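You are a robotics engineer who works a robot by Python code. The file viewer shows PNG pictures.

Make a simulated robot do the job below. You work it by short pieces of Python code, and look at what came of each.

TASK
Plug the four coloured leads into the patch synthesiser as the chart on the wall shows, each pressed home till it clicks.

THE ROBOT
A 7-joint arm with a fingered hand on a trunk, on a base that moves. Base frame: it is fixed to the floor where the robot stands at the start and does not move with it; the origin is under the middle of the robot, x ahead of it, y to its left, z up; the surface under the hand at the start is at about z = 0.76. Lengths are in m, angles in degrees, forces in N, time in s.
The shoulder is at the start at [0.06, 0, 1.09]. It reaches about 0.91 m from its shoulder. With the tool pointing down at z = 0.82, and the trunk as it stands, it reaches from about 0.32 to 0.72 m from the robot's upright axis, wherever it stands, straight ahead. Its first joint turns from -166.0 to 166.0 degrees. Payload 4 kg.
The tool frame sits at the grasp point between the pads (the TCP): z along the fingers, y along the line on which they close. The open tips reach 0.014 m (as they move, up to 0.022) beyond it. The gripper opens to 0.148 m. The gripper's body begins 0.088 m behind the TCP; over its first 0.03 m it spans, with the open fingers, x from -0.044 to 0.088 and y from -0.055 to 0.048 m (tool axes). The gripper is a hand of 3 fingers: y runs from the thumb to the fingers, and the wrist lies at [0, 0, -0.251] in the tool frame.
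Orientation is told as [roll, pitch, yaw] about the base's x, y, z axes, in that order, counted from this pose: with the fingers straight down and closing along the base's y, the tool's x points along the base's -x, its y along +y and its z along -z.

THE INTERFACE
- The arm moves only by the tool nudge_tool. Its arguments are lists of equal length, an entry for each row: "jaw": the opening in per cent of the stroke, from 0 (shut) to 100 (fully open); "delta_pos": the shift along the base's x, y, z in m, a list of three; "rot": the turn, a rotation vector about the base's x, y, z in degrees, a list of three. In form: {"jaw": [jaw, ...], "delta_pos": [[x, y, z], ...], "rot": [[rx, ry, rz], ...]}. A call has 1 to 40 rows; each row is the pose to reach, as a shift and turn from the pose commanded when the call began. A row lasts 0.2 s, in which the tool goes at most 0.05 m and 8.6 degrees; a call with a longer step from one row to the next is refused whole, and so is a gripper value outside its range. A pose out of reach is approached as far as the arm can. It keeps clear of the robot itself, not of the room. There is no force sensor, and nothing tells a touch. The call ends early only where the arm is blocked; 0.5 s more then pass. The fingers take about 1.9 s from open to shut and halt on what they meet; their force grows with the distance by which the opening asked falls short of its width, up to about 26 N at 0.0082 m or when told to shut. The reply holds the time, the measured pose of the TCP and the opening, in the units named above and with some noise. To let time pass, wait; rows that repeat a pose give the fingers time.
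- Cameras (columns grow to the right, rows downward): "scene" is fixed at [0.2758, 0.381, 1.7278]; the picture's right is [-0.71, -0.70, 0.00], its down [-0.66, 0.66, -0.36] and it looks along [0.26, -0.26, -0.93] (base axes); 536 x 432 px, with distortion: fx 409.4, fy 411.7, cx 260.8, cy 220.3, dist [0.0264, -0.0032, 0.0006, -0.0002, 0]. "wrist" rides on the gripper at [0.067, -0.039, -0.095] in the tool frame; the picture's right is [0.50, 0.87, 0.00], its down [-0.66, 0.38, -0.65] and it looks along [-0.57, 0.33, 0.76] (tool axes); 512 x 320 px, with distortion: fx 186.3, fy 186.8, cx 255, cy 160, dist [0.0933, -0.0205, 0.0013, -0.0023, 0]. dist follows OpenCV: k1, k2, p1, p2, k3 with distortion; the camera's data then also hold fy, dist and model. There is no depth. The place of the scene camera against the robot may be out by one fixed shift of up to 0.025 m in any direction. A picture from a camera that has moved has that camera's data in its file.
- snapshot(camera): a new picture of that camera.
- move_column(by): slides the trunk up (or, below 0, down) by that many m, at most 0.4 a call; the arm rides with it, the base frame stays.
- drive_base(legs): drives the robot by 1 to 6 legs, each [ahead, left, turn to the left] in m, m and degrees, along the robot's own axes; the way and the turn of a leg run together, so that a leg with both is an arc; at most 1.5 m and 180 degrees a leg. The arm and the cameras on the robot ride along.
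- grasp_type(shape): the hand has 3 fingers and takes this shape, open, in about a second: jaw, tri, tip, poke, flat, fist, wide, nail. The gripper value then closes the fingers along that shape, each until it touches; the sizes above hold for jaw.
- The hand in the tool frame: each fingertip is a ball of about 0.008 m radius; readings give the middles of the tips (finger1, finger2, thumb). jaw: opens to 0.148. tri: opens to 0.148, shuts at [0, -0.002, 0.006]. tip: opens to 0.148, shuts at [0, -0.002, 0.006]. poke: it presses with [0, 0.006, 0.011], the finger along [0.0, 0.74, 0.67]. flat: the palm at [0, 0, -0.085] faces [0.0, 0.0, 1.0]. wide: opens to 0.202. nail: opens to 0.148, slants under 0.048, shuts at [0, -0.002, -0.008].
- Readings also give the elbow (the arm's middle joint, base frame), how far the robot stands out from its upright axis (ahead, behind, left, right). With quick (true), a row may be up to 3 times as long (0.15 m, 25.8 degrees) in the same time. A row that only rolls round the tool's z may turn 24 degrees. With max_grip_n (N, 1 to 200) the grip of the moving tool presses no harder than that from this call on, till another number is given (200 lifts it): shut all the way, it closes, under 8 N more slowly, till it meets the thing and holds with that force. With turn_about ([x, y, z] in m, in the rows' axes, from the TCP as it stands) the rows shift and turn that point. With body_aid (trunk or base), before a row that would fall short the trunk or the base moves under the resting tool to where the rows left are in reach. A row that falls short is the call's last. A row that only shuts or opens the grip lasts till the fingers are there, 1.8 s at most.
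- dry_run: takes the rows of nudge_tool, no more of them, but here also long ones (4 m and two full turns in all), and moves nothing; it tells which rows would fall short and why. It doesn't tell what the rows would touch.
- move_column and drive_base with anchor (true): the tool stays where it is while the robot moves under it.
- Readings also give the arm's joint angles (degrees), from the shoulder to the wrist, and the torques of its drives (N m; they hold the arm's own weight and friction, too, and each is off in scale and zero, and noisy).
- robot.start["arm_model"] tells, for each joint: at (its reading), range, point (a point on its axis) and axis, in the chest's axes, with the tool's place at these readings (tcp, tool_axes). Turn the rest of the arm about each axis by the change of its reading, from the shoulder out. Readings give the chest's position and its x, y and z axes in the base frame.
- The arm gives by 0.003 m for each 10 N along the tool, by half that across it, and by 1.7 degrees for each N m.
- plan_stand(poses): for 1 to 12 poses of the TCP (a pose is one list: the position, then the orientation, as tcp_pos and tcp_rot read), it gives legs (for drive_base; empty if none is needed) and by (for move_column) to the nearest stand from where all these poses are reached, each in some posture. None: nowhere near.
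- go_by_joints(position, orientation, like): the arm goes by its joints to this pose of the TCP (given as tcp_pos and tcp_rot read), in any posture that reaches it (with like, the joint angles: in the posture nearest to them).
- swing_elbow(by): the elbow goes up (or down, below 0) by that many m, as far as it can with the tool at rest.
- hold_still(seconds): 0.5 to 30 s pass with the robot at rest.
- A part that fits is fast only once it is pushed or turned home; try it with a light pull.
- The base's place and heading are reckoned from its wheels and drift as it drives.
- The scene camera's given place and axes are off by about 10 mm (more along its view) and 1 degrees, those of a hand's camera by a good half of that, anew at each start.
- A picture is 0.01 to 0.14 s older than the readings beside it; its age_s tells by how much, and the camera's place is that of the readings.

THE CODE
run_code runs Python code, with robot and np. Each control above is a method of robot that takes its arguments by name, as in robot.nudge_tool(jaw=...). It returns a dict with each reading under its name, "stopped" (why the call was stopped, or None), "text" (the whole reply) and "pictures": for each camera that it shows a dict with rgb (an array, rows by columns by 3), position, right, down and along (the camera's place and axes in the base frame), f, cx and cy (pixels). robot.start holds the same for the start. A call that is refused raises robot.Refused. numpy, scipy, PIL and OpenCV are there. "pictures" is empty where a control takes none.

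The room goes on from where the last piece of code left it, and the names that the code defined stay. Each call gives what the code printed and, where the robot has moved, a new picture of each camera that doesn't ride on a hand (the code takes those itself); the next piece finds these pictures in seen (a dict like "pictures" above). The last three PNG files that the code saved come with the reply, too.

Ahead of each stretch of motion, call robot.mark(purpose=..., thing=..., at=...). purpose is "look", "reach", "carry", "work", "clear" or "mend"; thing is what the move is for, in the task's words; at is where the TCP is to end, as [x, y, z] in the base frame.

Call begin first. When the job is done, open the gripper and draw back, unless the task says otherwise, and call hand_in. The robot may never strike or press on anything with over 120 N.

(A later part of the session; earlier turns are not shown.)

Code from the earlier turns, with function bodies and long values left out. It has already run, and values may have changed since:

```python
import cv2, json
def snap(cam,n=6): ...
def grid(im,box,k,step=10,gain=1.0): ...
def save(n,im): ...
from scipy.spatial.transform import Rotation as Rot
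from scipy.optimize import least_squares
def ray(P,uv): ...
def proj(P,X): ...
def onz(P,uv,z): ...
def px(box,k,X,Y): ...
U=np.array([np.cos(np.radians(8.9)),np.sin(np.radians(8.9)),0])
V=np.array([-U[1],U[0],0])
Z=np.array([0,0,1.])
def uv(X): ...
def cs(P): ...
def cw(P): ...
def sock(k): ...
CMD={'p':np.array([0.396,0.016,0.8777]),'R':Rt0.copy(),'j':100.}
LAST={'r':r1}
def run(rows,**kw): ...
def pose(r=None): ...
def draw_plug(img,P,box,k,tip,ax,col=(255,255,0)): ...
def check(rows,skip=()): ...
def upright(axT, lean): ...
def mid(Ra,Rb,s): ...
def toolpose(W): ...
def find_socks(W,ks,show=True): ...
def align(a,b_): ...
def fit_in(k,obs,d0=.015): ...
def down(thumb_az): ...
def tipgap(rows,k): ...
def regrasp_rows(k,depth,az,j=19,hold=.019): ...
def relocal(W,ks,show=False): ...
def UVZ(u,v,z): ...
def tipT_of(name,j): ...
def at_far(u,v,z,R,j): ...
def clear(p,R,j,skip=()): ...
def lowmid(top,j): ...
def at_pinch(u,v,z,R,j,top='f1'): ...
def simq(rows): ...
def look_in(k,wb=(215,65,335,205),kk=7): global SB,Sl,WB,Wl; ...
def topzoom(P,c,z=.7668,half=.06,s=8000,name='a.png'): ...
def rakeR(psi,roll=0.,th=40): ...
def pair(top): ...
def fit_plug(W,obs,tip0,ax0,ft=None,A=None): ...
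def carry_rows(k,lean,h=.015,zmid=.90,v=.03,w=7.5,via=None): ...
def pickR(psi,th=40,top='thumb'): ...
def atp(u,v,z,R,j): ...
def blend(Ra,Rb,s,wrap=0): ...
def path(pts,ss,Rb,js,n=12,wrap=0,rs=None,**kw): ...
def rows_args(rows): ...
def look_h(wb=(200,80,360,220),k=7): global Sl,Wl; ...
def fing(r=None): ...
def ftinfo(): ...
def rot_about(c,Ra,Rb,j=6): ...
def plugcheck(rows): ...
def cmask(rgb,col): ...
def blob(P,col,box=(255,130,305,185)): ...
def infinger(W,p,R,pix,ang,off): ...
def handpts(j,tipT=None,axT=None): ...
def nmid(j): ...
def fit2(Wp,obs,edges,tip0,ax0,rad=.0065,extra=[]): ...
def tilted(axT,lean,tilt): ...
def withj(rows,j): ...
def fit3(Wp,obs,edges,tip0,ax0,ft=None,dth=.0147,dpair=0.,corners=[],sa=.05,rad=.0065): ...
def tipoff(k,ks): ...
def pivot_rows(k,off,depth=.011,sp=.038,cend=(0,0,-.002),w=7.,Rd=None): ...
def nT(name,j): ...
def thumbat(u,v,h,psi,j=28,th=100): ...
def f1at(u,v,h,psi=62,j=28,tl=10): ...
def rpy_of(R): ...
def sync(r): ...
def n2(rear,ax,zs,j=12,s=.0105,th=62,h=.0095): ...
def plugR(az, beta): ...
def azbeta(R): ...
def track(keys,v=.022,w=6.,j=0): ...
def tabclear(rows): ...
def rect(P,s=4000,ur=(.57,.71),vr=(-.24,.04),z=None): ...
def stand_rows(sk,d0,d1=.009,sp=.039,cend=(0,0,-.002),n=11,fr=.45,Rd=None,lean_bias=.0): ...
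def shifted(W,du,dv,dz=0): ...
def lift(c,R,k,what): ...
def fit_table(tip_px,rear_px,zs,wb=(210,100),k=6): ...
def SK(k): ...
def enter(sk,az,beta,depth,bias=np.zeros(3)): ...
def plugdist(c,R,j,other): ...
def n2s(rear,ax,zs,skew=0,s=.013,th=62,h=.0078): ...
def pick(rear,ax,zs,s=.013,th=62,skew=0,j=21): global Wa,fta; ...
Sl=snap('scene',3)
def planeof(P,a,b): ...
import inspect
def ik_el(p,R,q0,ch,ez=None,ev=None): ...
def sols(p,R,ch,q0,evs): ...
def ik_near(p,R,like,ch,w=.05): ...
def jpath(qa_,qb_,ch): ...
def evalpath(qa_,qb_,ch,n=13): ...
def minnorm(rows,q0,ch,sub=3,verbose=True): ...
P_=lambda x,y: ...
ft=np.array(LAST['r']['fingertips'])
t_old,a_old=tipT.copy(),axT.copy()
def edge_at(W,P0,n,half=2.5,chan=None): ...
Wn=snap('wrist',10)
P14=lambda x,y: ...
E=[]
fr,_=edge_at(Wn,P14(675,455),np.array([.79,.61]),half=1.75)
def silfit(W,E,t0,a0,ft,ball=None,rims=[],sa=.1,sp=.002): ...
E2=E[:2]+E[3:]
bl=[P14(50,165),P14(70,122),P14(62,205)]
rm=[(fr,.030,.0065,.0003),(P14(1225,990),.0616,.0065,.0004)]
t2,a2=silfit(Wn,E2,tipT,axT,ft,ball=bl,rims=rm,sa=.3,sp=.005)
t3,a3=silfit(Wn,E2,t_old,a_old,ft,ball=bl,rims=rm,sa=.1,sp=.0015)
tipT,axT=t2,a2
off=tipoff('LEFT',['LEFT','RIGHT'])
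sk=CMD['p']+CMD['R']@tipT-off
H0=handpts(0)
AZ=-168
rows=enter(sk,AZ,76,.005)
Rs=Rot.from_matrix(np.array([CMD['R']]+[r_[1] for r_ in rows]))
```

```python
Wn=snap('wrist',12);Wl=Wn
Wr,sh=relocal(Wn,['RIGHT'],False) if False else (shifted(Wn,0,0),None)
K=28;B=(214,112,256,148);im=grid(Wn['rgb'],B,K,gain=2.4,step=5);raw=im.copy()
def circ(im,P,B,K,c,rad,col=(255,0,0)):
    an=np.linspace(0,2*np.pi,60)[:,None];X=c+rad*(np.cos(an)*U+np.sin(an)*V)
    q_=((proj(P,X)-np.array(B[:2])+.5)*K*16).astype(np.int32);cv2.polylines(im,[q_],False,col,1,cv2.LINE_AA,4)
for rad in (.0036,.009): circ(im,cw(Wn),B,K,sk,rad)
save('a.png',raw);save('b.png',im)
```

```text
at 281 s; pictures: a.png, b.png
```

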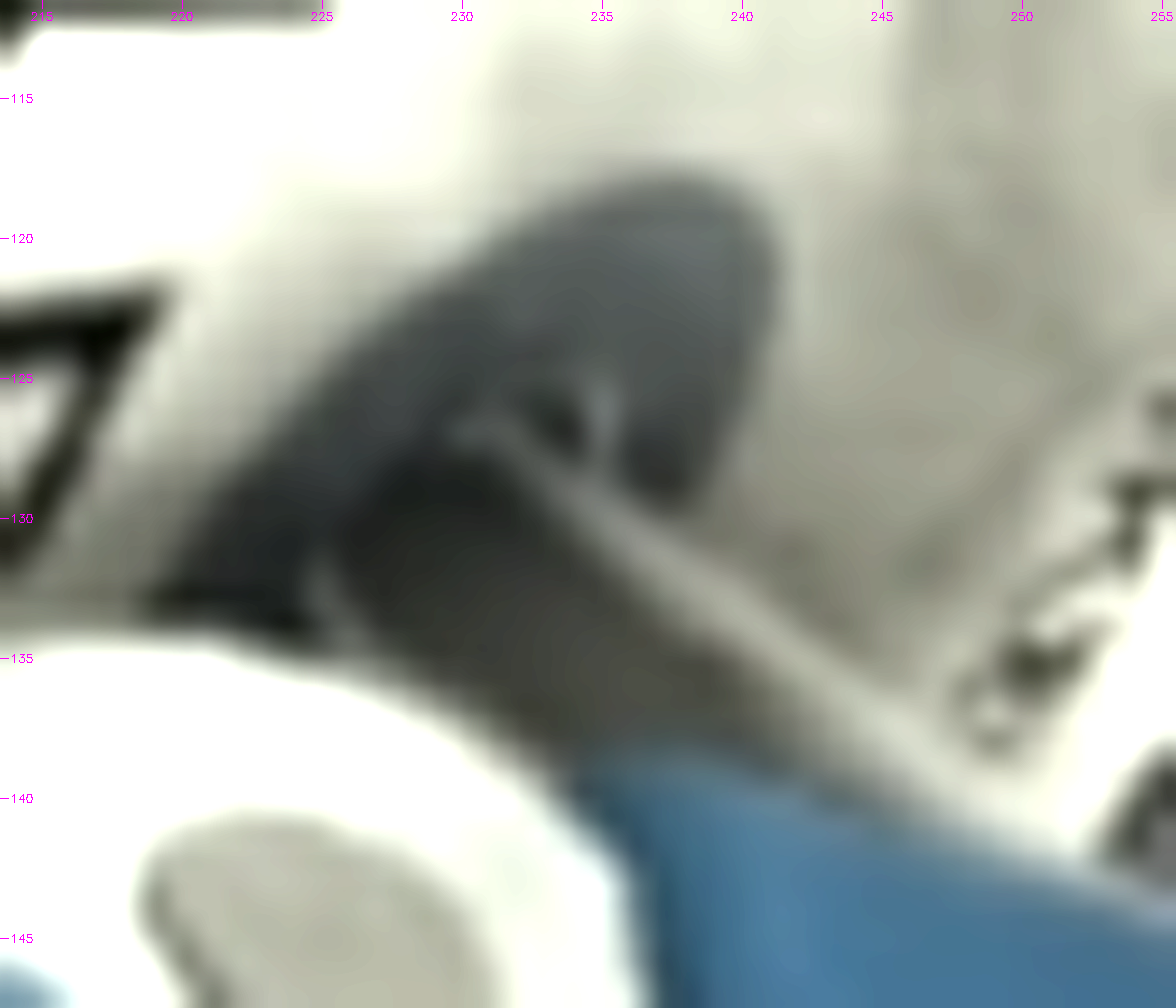

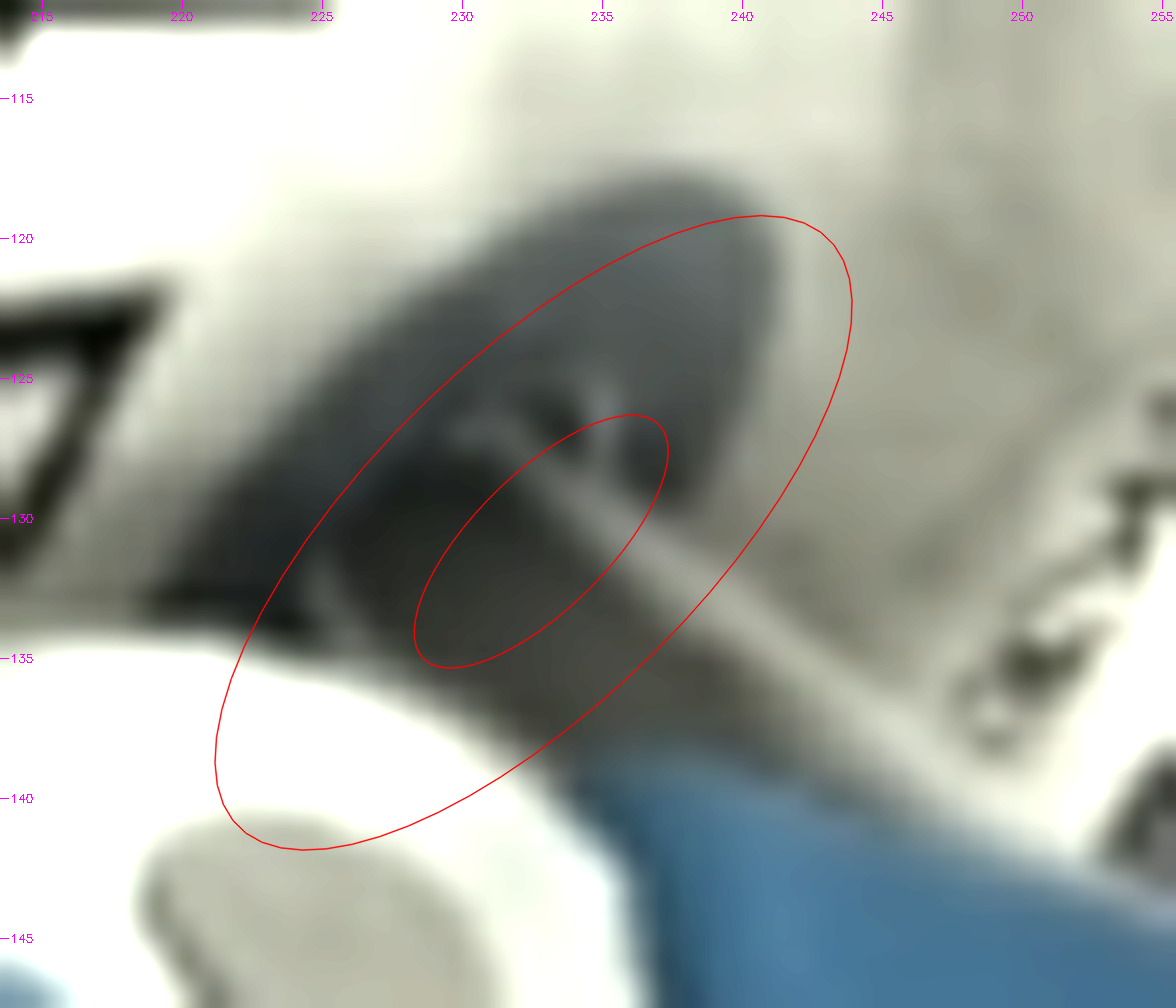

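```python
sk=sk+(U*.55+V*.83)*.0011;sk[2]=.8150
Ri=plugR(AZ,75);a=Ri@axT;ballT=tipT-axT*.003;rows=[]
for h in (-.0042,-.006):
    ball=sk+Z*(h+.003)+(a*[1,1,0]/-a[2])*max(0,-(h+.003))*.7;rows.append((ball-Ri@ballT,Ri,0))
check(rows);print(((rows[-1][0]-CMD['p'])*1000).round(1))
r=run(rows);fing()
look_in('LEFT',wb=(205,85,325,205),kk=7)
Wn=snap('wrist',8);im=grid(Wn['rgb'],B,20,gain=2.4,step=5)
for rad in (.0036,.009): circ(im,cw(Wn),B,20,sk,rad)
save('c.png',im)
```

```text
rows 2 {'table': (57, 1, 15), 'back': (71, 0, 7), 'right': (11, 1, 9), 'box': (2, 1, 15), 'FIN': (54, 1, 3), 'TOUT': (83, 1, 21), 'EOUT': (19, 1, 21), 'EIN': (12, 1, 2)}
[ 0.8  1.1 -3.3]
t 281.3 stop None tcp [ 0.6953 -0.1004  0.8437] err mm [ 1.4 -0.5  0.5] rot err [0.2 0.  0.1] w 0.0144
  tips [[0.0124, 0.0057, -0.009], [-0.013, 0.0067, -0.0083], [-0.0009, -0.0131, -0.0108]] 
  q [-17.2, 44.5, -46.7, 108.0, 114.8, 48.3, -115.9] tq [-0.24, -13.96, -4.1, -3.11, 0.22, 0.09, -0.05] elbow [0.3305, 0.0466, 1.2006] chest [0.0199, -0.0023, 0.9775]
t 281.3 w 0.0144 r [13.6 14.6 13.1] z [ -9.   -8.3 -10.8] y [5.7 6.7]
axis [-0.2531 -0.0494 -0.9662] tip-sock mm [ 0.2 -1.2 -6.1] pic-cmd [ 1.2  0.3 -0.3]
at 281 s; pictures: scene, a.png, b.png, c.png
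```

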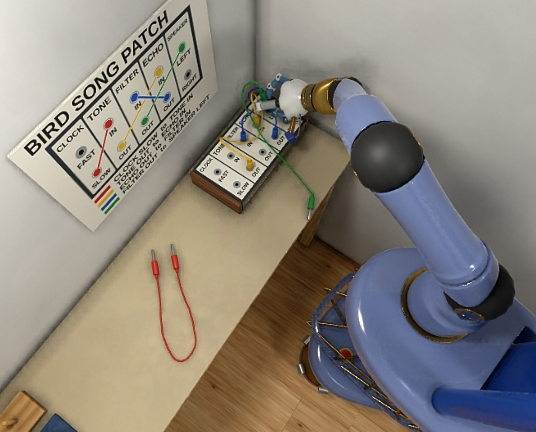

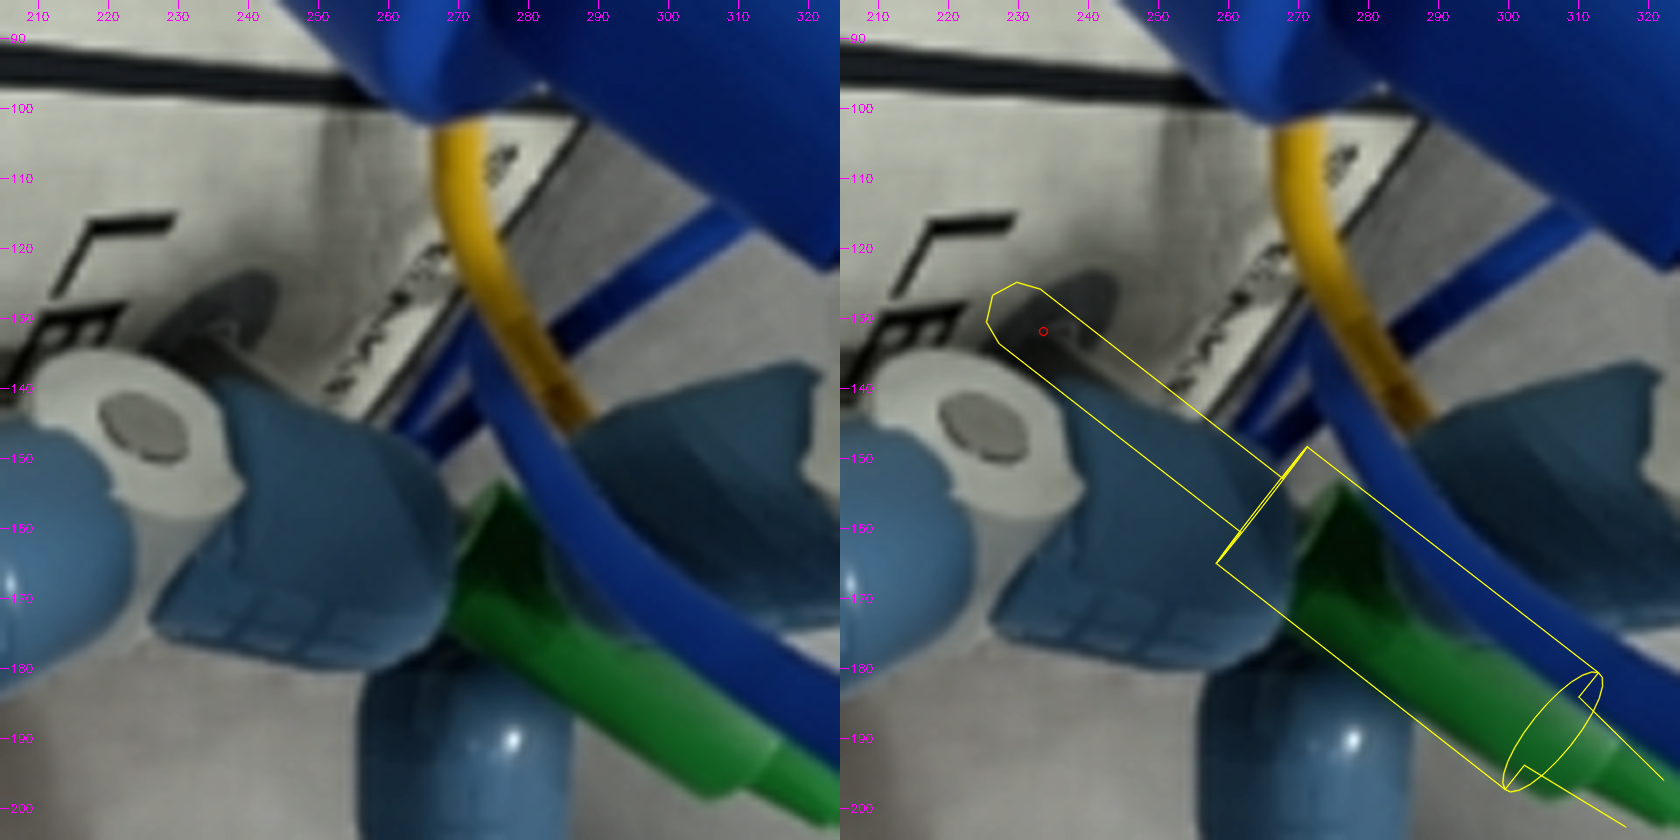

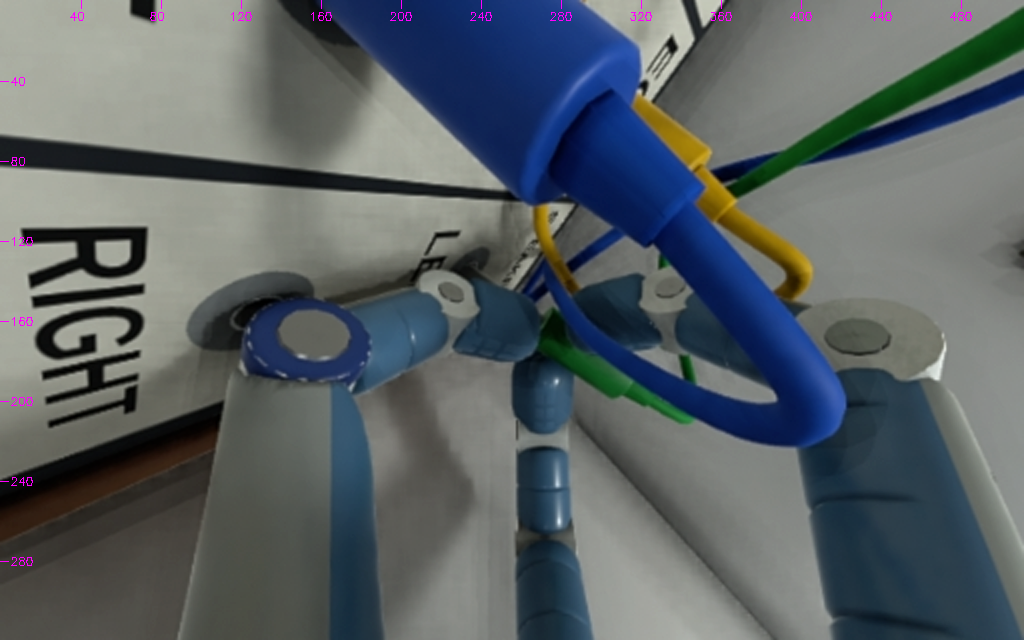

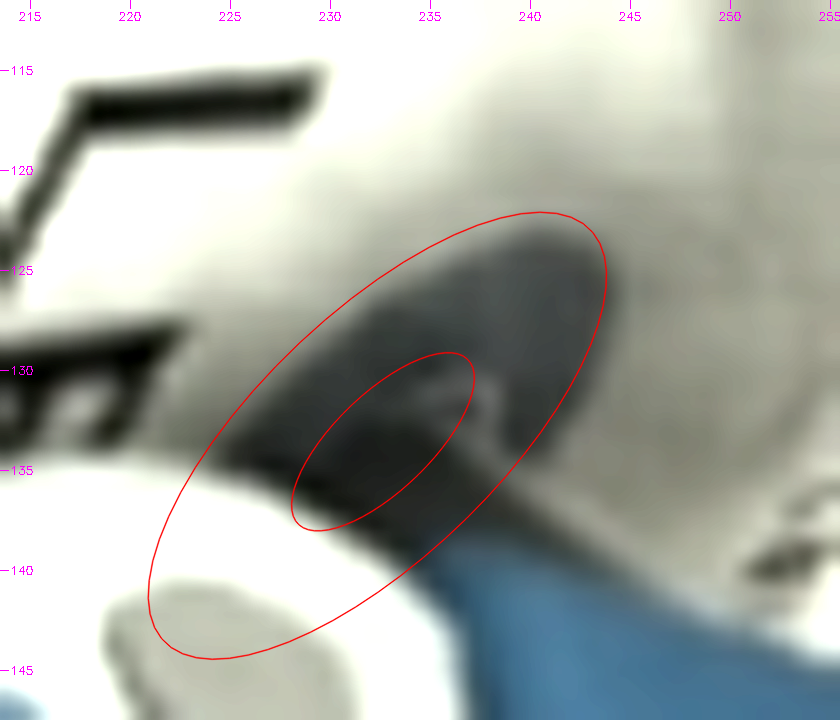

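```python
Wn=snap('wrist',16);Wl=Wn
B=(220,118,332,210);save('a.png',grid(Wn['rgb'],B,14,gain=2.0))
Sl=snap('scene',10);im=grid(Sl['rgb'],(240,75,310,135),16,step=10,gain=1.2);p,R=toolpose(Wn)
raw=im.copy();draw_plug(im,cs(Sl),(240,75),16,sock('LEFT')-Z*.0015,R@axT);save('b.png',im)
```

```text
at 281 s; pictures: a.png, b.png
```

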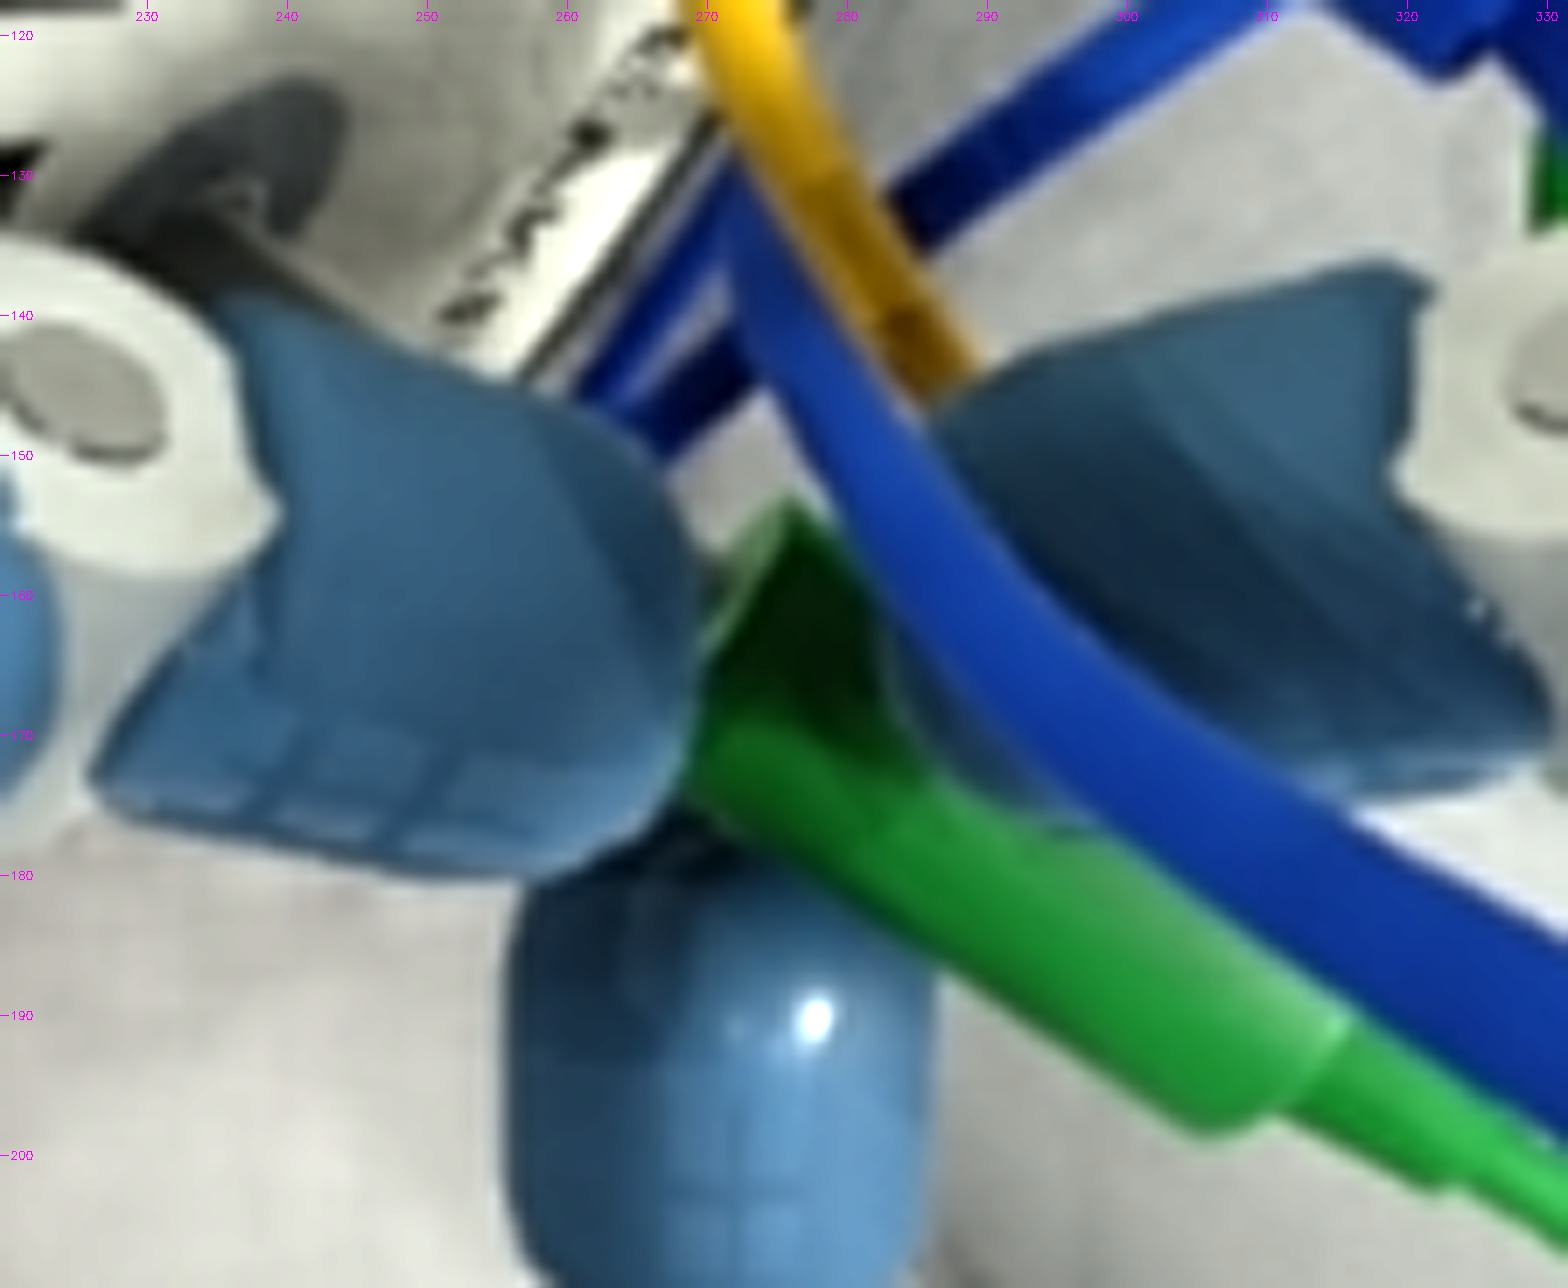

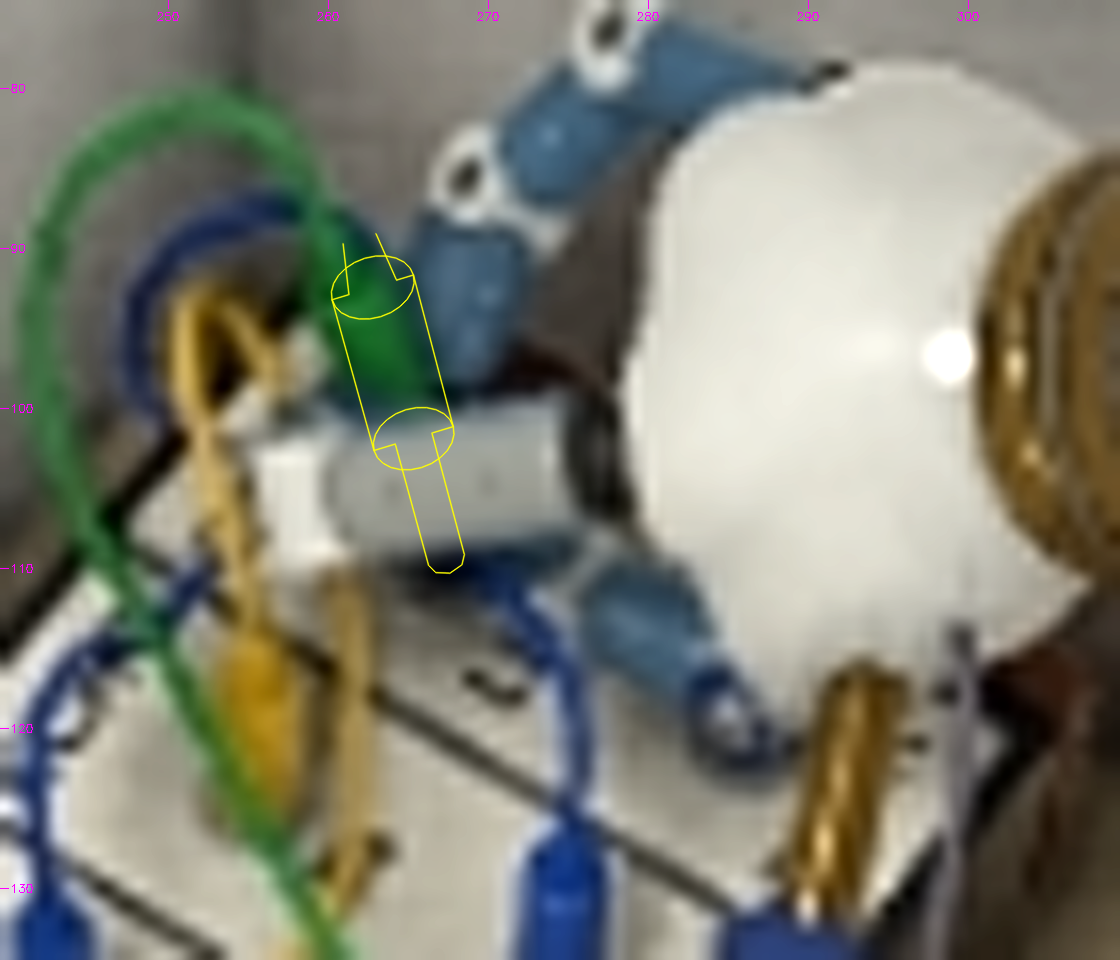

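```python
src=inspect.getsource(silfit).replace("(-b-np.sqrt(max(1e-12,b*b-A*(wp@wp-rad**2))))/A","(-b-np.sign(rad)*np.sqrt(max(1e-12,b*b-A*(wp@wp-rad**2))))/A")
exec(src)
P14=lambda x,y:px(B[:2],14,x,y);ft=np.array(LAST['r']['fingertips'])
nrm=np.array([-.58,.81]);E=[]
for (x,y),r0 in [((290,268),.003),((335,300),.003),((812,512),.0065),((980,985),.0065),((1050,1032),.0065),((1110,1072),.0065),((1150,1100),.0065)]:
    e,g=edge_at(Wn,P14(x,y),nrm,half=1.5);print(np.round(e-P14(x,y),2),round(g));E.append((e,r0,0,0))
rm=[(P14(757,580),.030,.0065,.0003),(P14(745,548),.030,-.0065,.0003),(P14(1325,1045),.0616,.0065,.0003)]
t4,a4=silfit(Wn,E,tipT-axT*.0043+np.array([0,0,-.002]),axT+np.array([0,0,-.04]),ft,rims=rm,sa=.2,sp=.003)
print((np.linalg.norm(np.cross(ft-t4,a4),axis=1)*1000).round(1),((t4-ft)@a4*1000).round(1))
p,R=toolpose(Wn);C=cw(Wn)
ring=[P14(*a) for a in [(90,222),(140,160),(200,108),(260,82),(310,78),(345,115),(335,175),(308,228)]]
def f(x):
    return np.r_[[(np.linalg.norm((onz(C,e,x[2])[0]-x[:3])[:2])-x[3])/.0003 for e in ring],(x[2]-.8149)/.001,(x[3]-.009)/.0002]
o=least_squares(f,np.r_[sk,.009],x_scale=.001);print('ring',uv(o.x[:3]),o.x[3],o.fun.round(1));hc=o.x[:3]
print('ball-hole uv mm',(uv(p+R@(t4-a4*.003)-hc)*1000).round(1),'axis uv',uv(R@a4).round(3),'view',uv(hc-C['position']).round(3))
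im=grid(Wn['rgb'],B,12,gain=2.0);draw_plug(im,C,B[:2],12,p+R@t4,R@a4)
for rad in (.0036,.009): circ(im,C,B,12,hc,rad)
save('a.png',im)
```

```text
[-0.08  0.12] 37
[-0.01  0.02] 38
[-0.12  0.17] 66
[-0.3   0.41] 64
[-0.31  0.43] 59
[-0.29  0.4 ] 51
[-0.27  0.37] 53
tip [-0.0008 -0.0309  0.0076] ax [-0.0137 -0.9511  0.3085] res [-0.7 -0.5  2.4  0.3  0.4  0.2  0.3  0.3  1.5 -1.8  0.3] sd [0.9 0.6 1.3] moved [-1.5 -0.9 -1. ]
[13.4 13.2 12. ] [40.1 40.5 22.6]
ring [ 0.6599 -0.206   0.8155] 0.009080600103261735 [-1.2  0.5  1.7  0.3 -0.7 -1.1 -0.2  1.3  0.6  0.4]
ball-hole uv mm [-1.1 -1.2  1.5] axis uv [-0.361 -0.027 -0.932] view [ 0.091 -0.057 -0.046]
at 281 s; pictures: a.png
```

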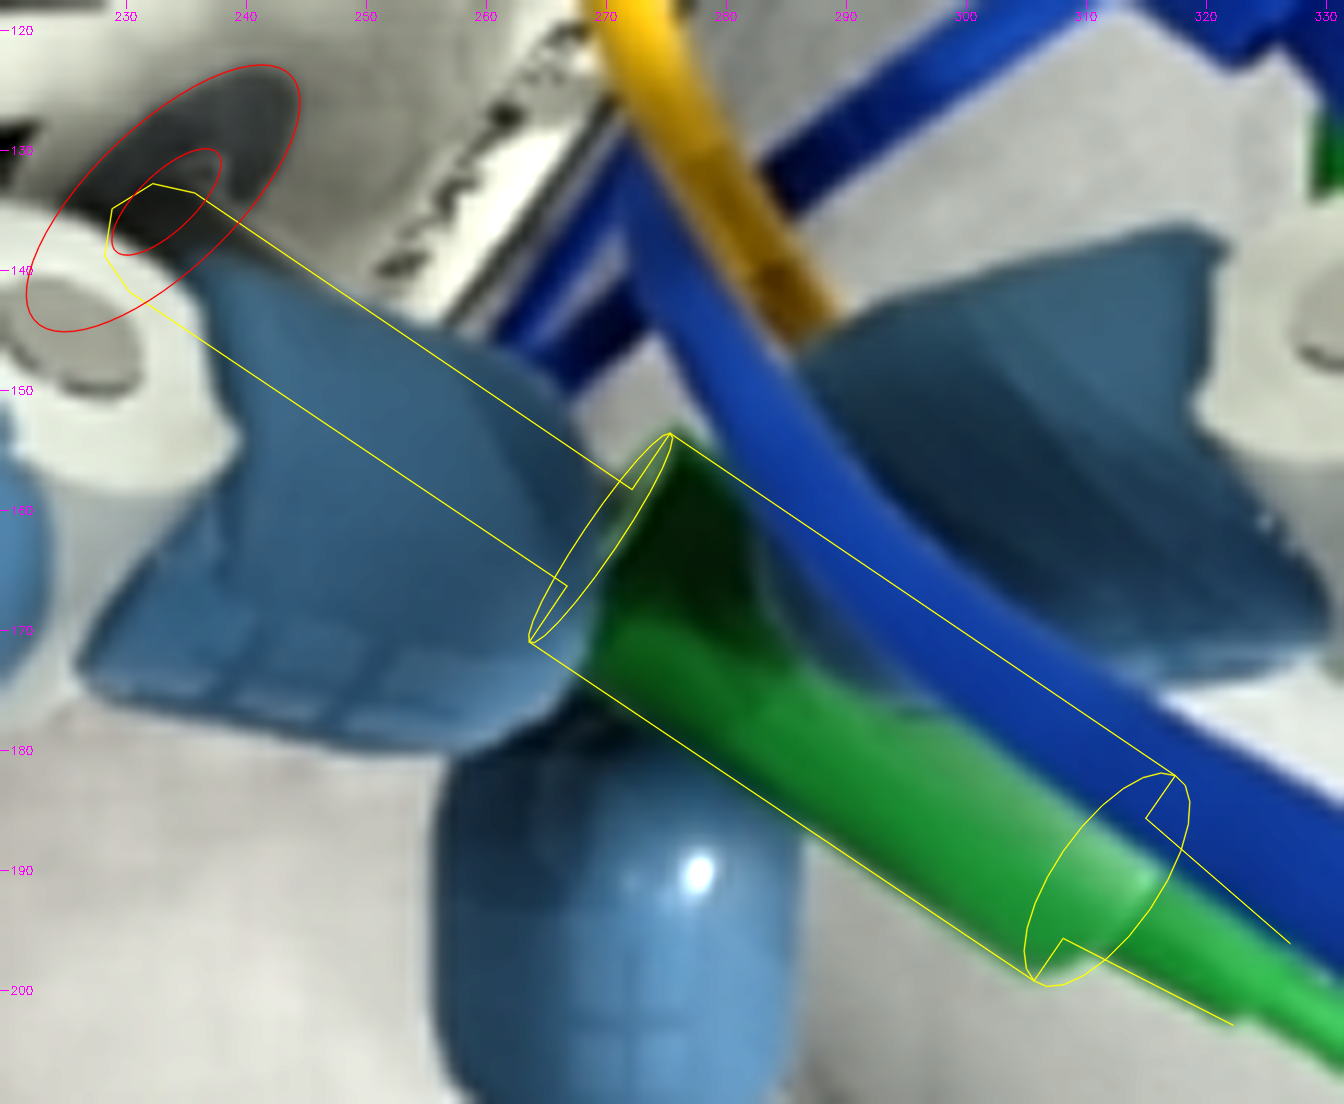

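```python
tipT,axT=t4,a4
sk=hc-(p-CMD['p']);sk[2]=.8152;print(uv(sk),azbeta(CMD['R']))
ballT=tipT-axT*.003;b0_=CMD['p']+CMD['R']@ballT;print((uv(b0_-sk)*1000).round(1))
Ri=plugR(AZ,83);print('turn',np.degrees(Rot.from_matrix(Ri@CMD['R'].T).as_rotvec()).round(1))
rows=[]
for f_,h,k_ in [(.2,.0032,.5),(.6,.0036,1),(1,.003,1),(1,.0005,1),(1,-.002,1),(1,-.004,1)]:
    R=mid(CMD['R'],Ri,f_);b=b0_+(sk+U*.0003-b0_)*k_;b[2]=sk[2]+h;rows.append((b-R@ballT,R,0))
check(rows)
robot.mark(purpose='mend',thing='green plug: centre its tip in SPEAKER LEFT',at=[float(x) for x in rows[-1][0]])
r=run(rows);fing()
look_in('LEFT',wb=(210,105,330,210),kk=7)
Wn=snap('wrist',8);B=(214,112,256,148);im=grid(Wn['rgb'],B,20,gain=2.4,step=5)
for rad in (.0036,.009): circ(im,cw(Wn),B,20,hc,rad)
save('c.png',im)
```

```text
[ 0.6587 -0.2061  0.8152] (np.float64(-166.2676098391784), np.float64(68.73205287260281))
[-1.1 -1.3  2. ]
turn [  3.5 -13.8  -0.4]
rows 6 {'table': (36, 5, 15), 'back': (73, 0, 7), 'right': (11, 2, 9), 'box': (-11, 2, 15), 'FIN': (55, 0, 3), 'TOUT': (83, 0, 21), 'EOUT': (20, 0, 21), 'EIN': (13, 5, 2)}
t 282.9 stop None tcp [ 0.6854 -0.1017  0.8513] err mm [-3.1 -1.6 11.9] rot err [-0.6  2.8 -0.5] w 0.0108
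  tips [[0.0124, 0.0057, -0.009], [-0.013, 0.0067, -0.0083], [0.0, -0.0075, -0.0125]] 
  q [-15.7, 45.8, -45.0, 115.0, 132.7, 58.6, -131.7] tq [1.57, 2.59, 1.02, 4.38, -2.46, -3.53, -0.19] elbow [0.3384, 0.0422, 1.1944] chest [0.0175, -0.0012, 0.9771]
t 282.9 w 0.0108 r [13.6 14.6  7.5] z [ -9.   -8.3 -12.5] y [5.7 6.7]
axis [-0.1702 -0.0332 -0.9849] tip-sock mm [-4.9 -4.4  4.1] pic-cmd [-2.6 -2.3 10.4]
at 283 s; pictures: scene, a.png, b.png, c.png
```

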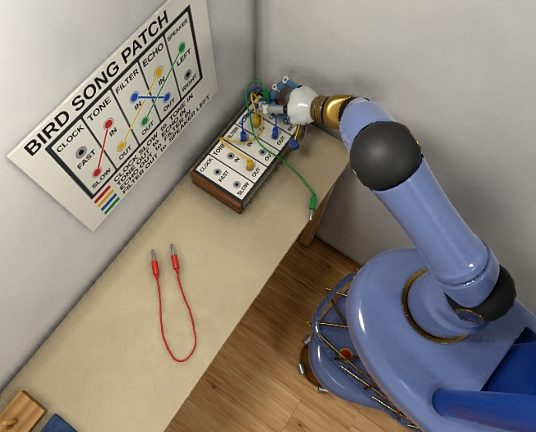

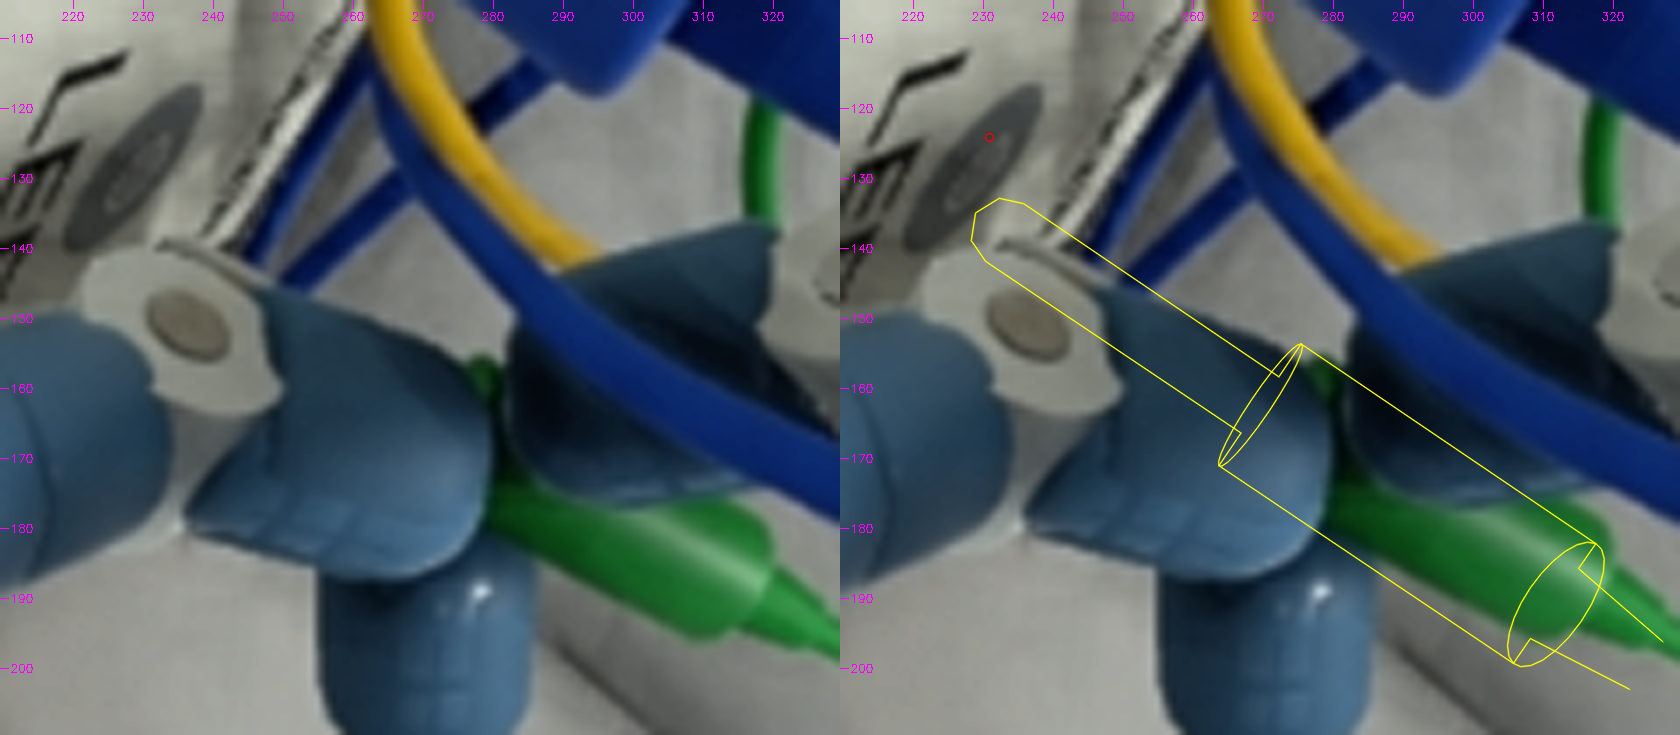

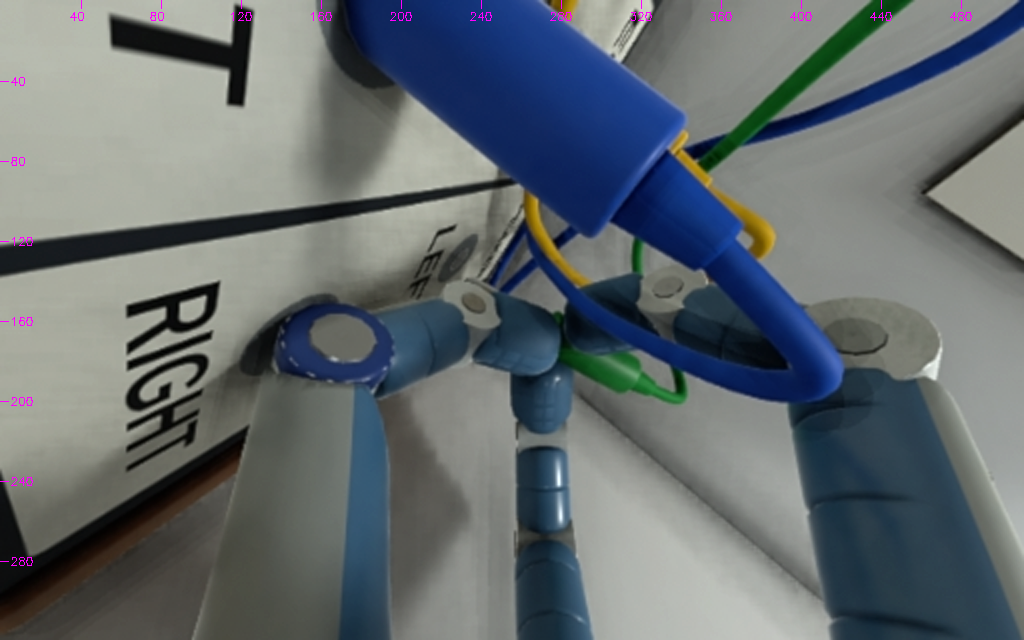

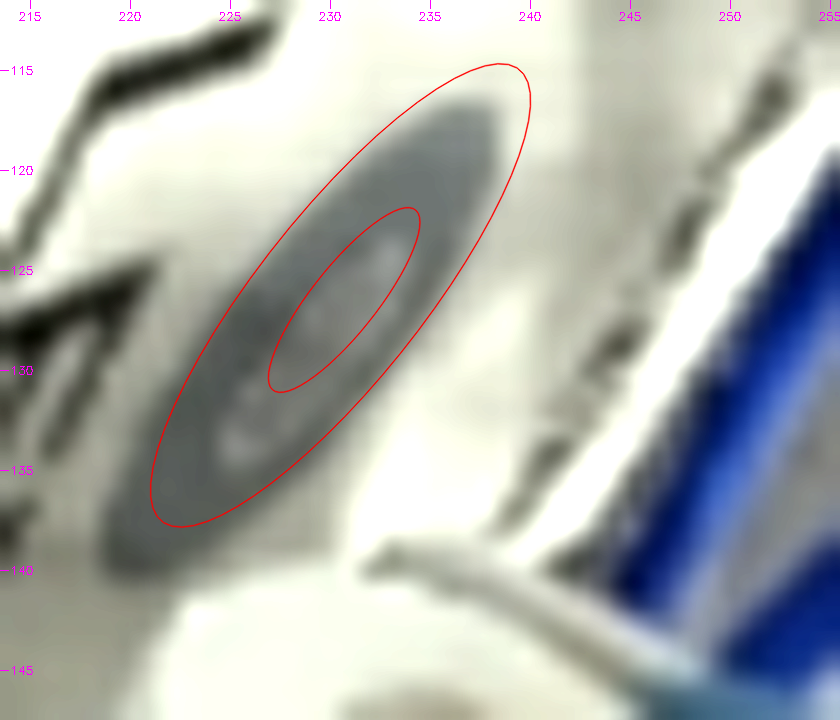

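```python
Wn=snap('wrist',8);p,R=toolpose(Wn)
pm_,Rm_=pose(LAST['r'])
tipG=np.array([-.0008,-.030,.002])
Rb_=plugR(AZ,67)
pb_=hc+Z*.010+U*-.002-Rb_@tipG
print((pb_-pm_)*1000,np.degrees(Rot.from_matrix(Rb_@Rm_.T).as_rotvec()))
rows=[(pm_+Z*.0,mid(CMD['R'],Rm_,.8),0),(pm_+(pb_-pm_)*.45+Z*.004,mid(Rm_,Rb_,.45),0),(pm_+(pb_-pm_)*.85+Z*.002,mid(Rm_,Rb_,.85),0),(pb_,Rb_,0)]
def safe(rows,m=0,skip=(),frm=0,ign=()):
    check(rows,skip)
    for r_ in rows[frm:]:
        for k_,v_ in clear(*r_,skip).items():
            assert k_ in ign or v_[0]*1000>=m,(k_,v_)
safe(rows,2,frm=1)
robot.mark(purpose='mend',thing='green plug: take the thumb off the panel',at=[float(x) for x in pb_])
r=run(rows);fing()
Wn=snap('wrist',12);Wl=Wn;B=(215,112,335,210);save('a.png',grid(Wn['rgb'],B,13,gain=1.8));save('b.png',grid(Wn['rgb'],(0,0,512,320),2,step=40,gain=1.2))
```

```text
[14.1639  4.0696 -1.8561] [-2.6528 12.9026  0.5103]
rows 4 {'table': (50, 0, 15), 'back': (65, 3, 7), 'right': (10, 0, 9), 'box': (-4, 0, 15), 'FIN': (56, 3, 3), 'TOUT': (81, 3, 21), 'EOUT': (18, 3, 21), 'EIN': (17, 3, 2)}
t 284.4 stop None tcp [ 0.6999 -0.0982  0.8488] err mm [ 0.3 -0.6 -0.6] rot err [-0.1  0.3 -0.1] w 0.0118
  tips [[0.0115, 0.0062, -0.0085], [-0.0125, 0.005, -0.0087], [0.0002, -0.0118, -0.0098]] 
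  q [-17.2, 43.5, -46.0, 105.6, 109.4, 45.3, -110.2] tq [-0.33, -15.57, -4.57, -4.62, 0.66, 0.22, -0.11] elbow [0.3264, 0.0454, 1.2045] chest [0.0205, -0.0028, 0.979]
t 284.4 w 0.0118 r [13.1 13.5 11.8] z [-8.5 -8.7 -9.8] y [6.2 5. ]
at 284 s; pictures: scene, a.png, b.png
```

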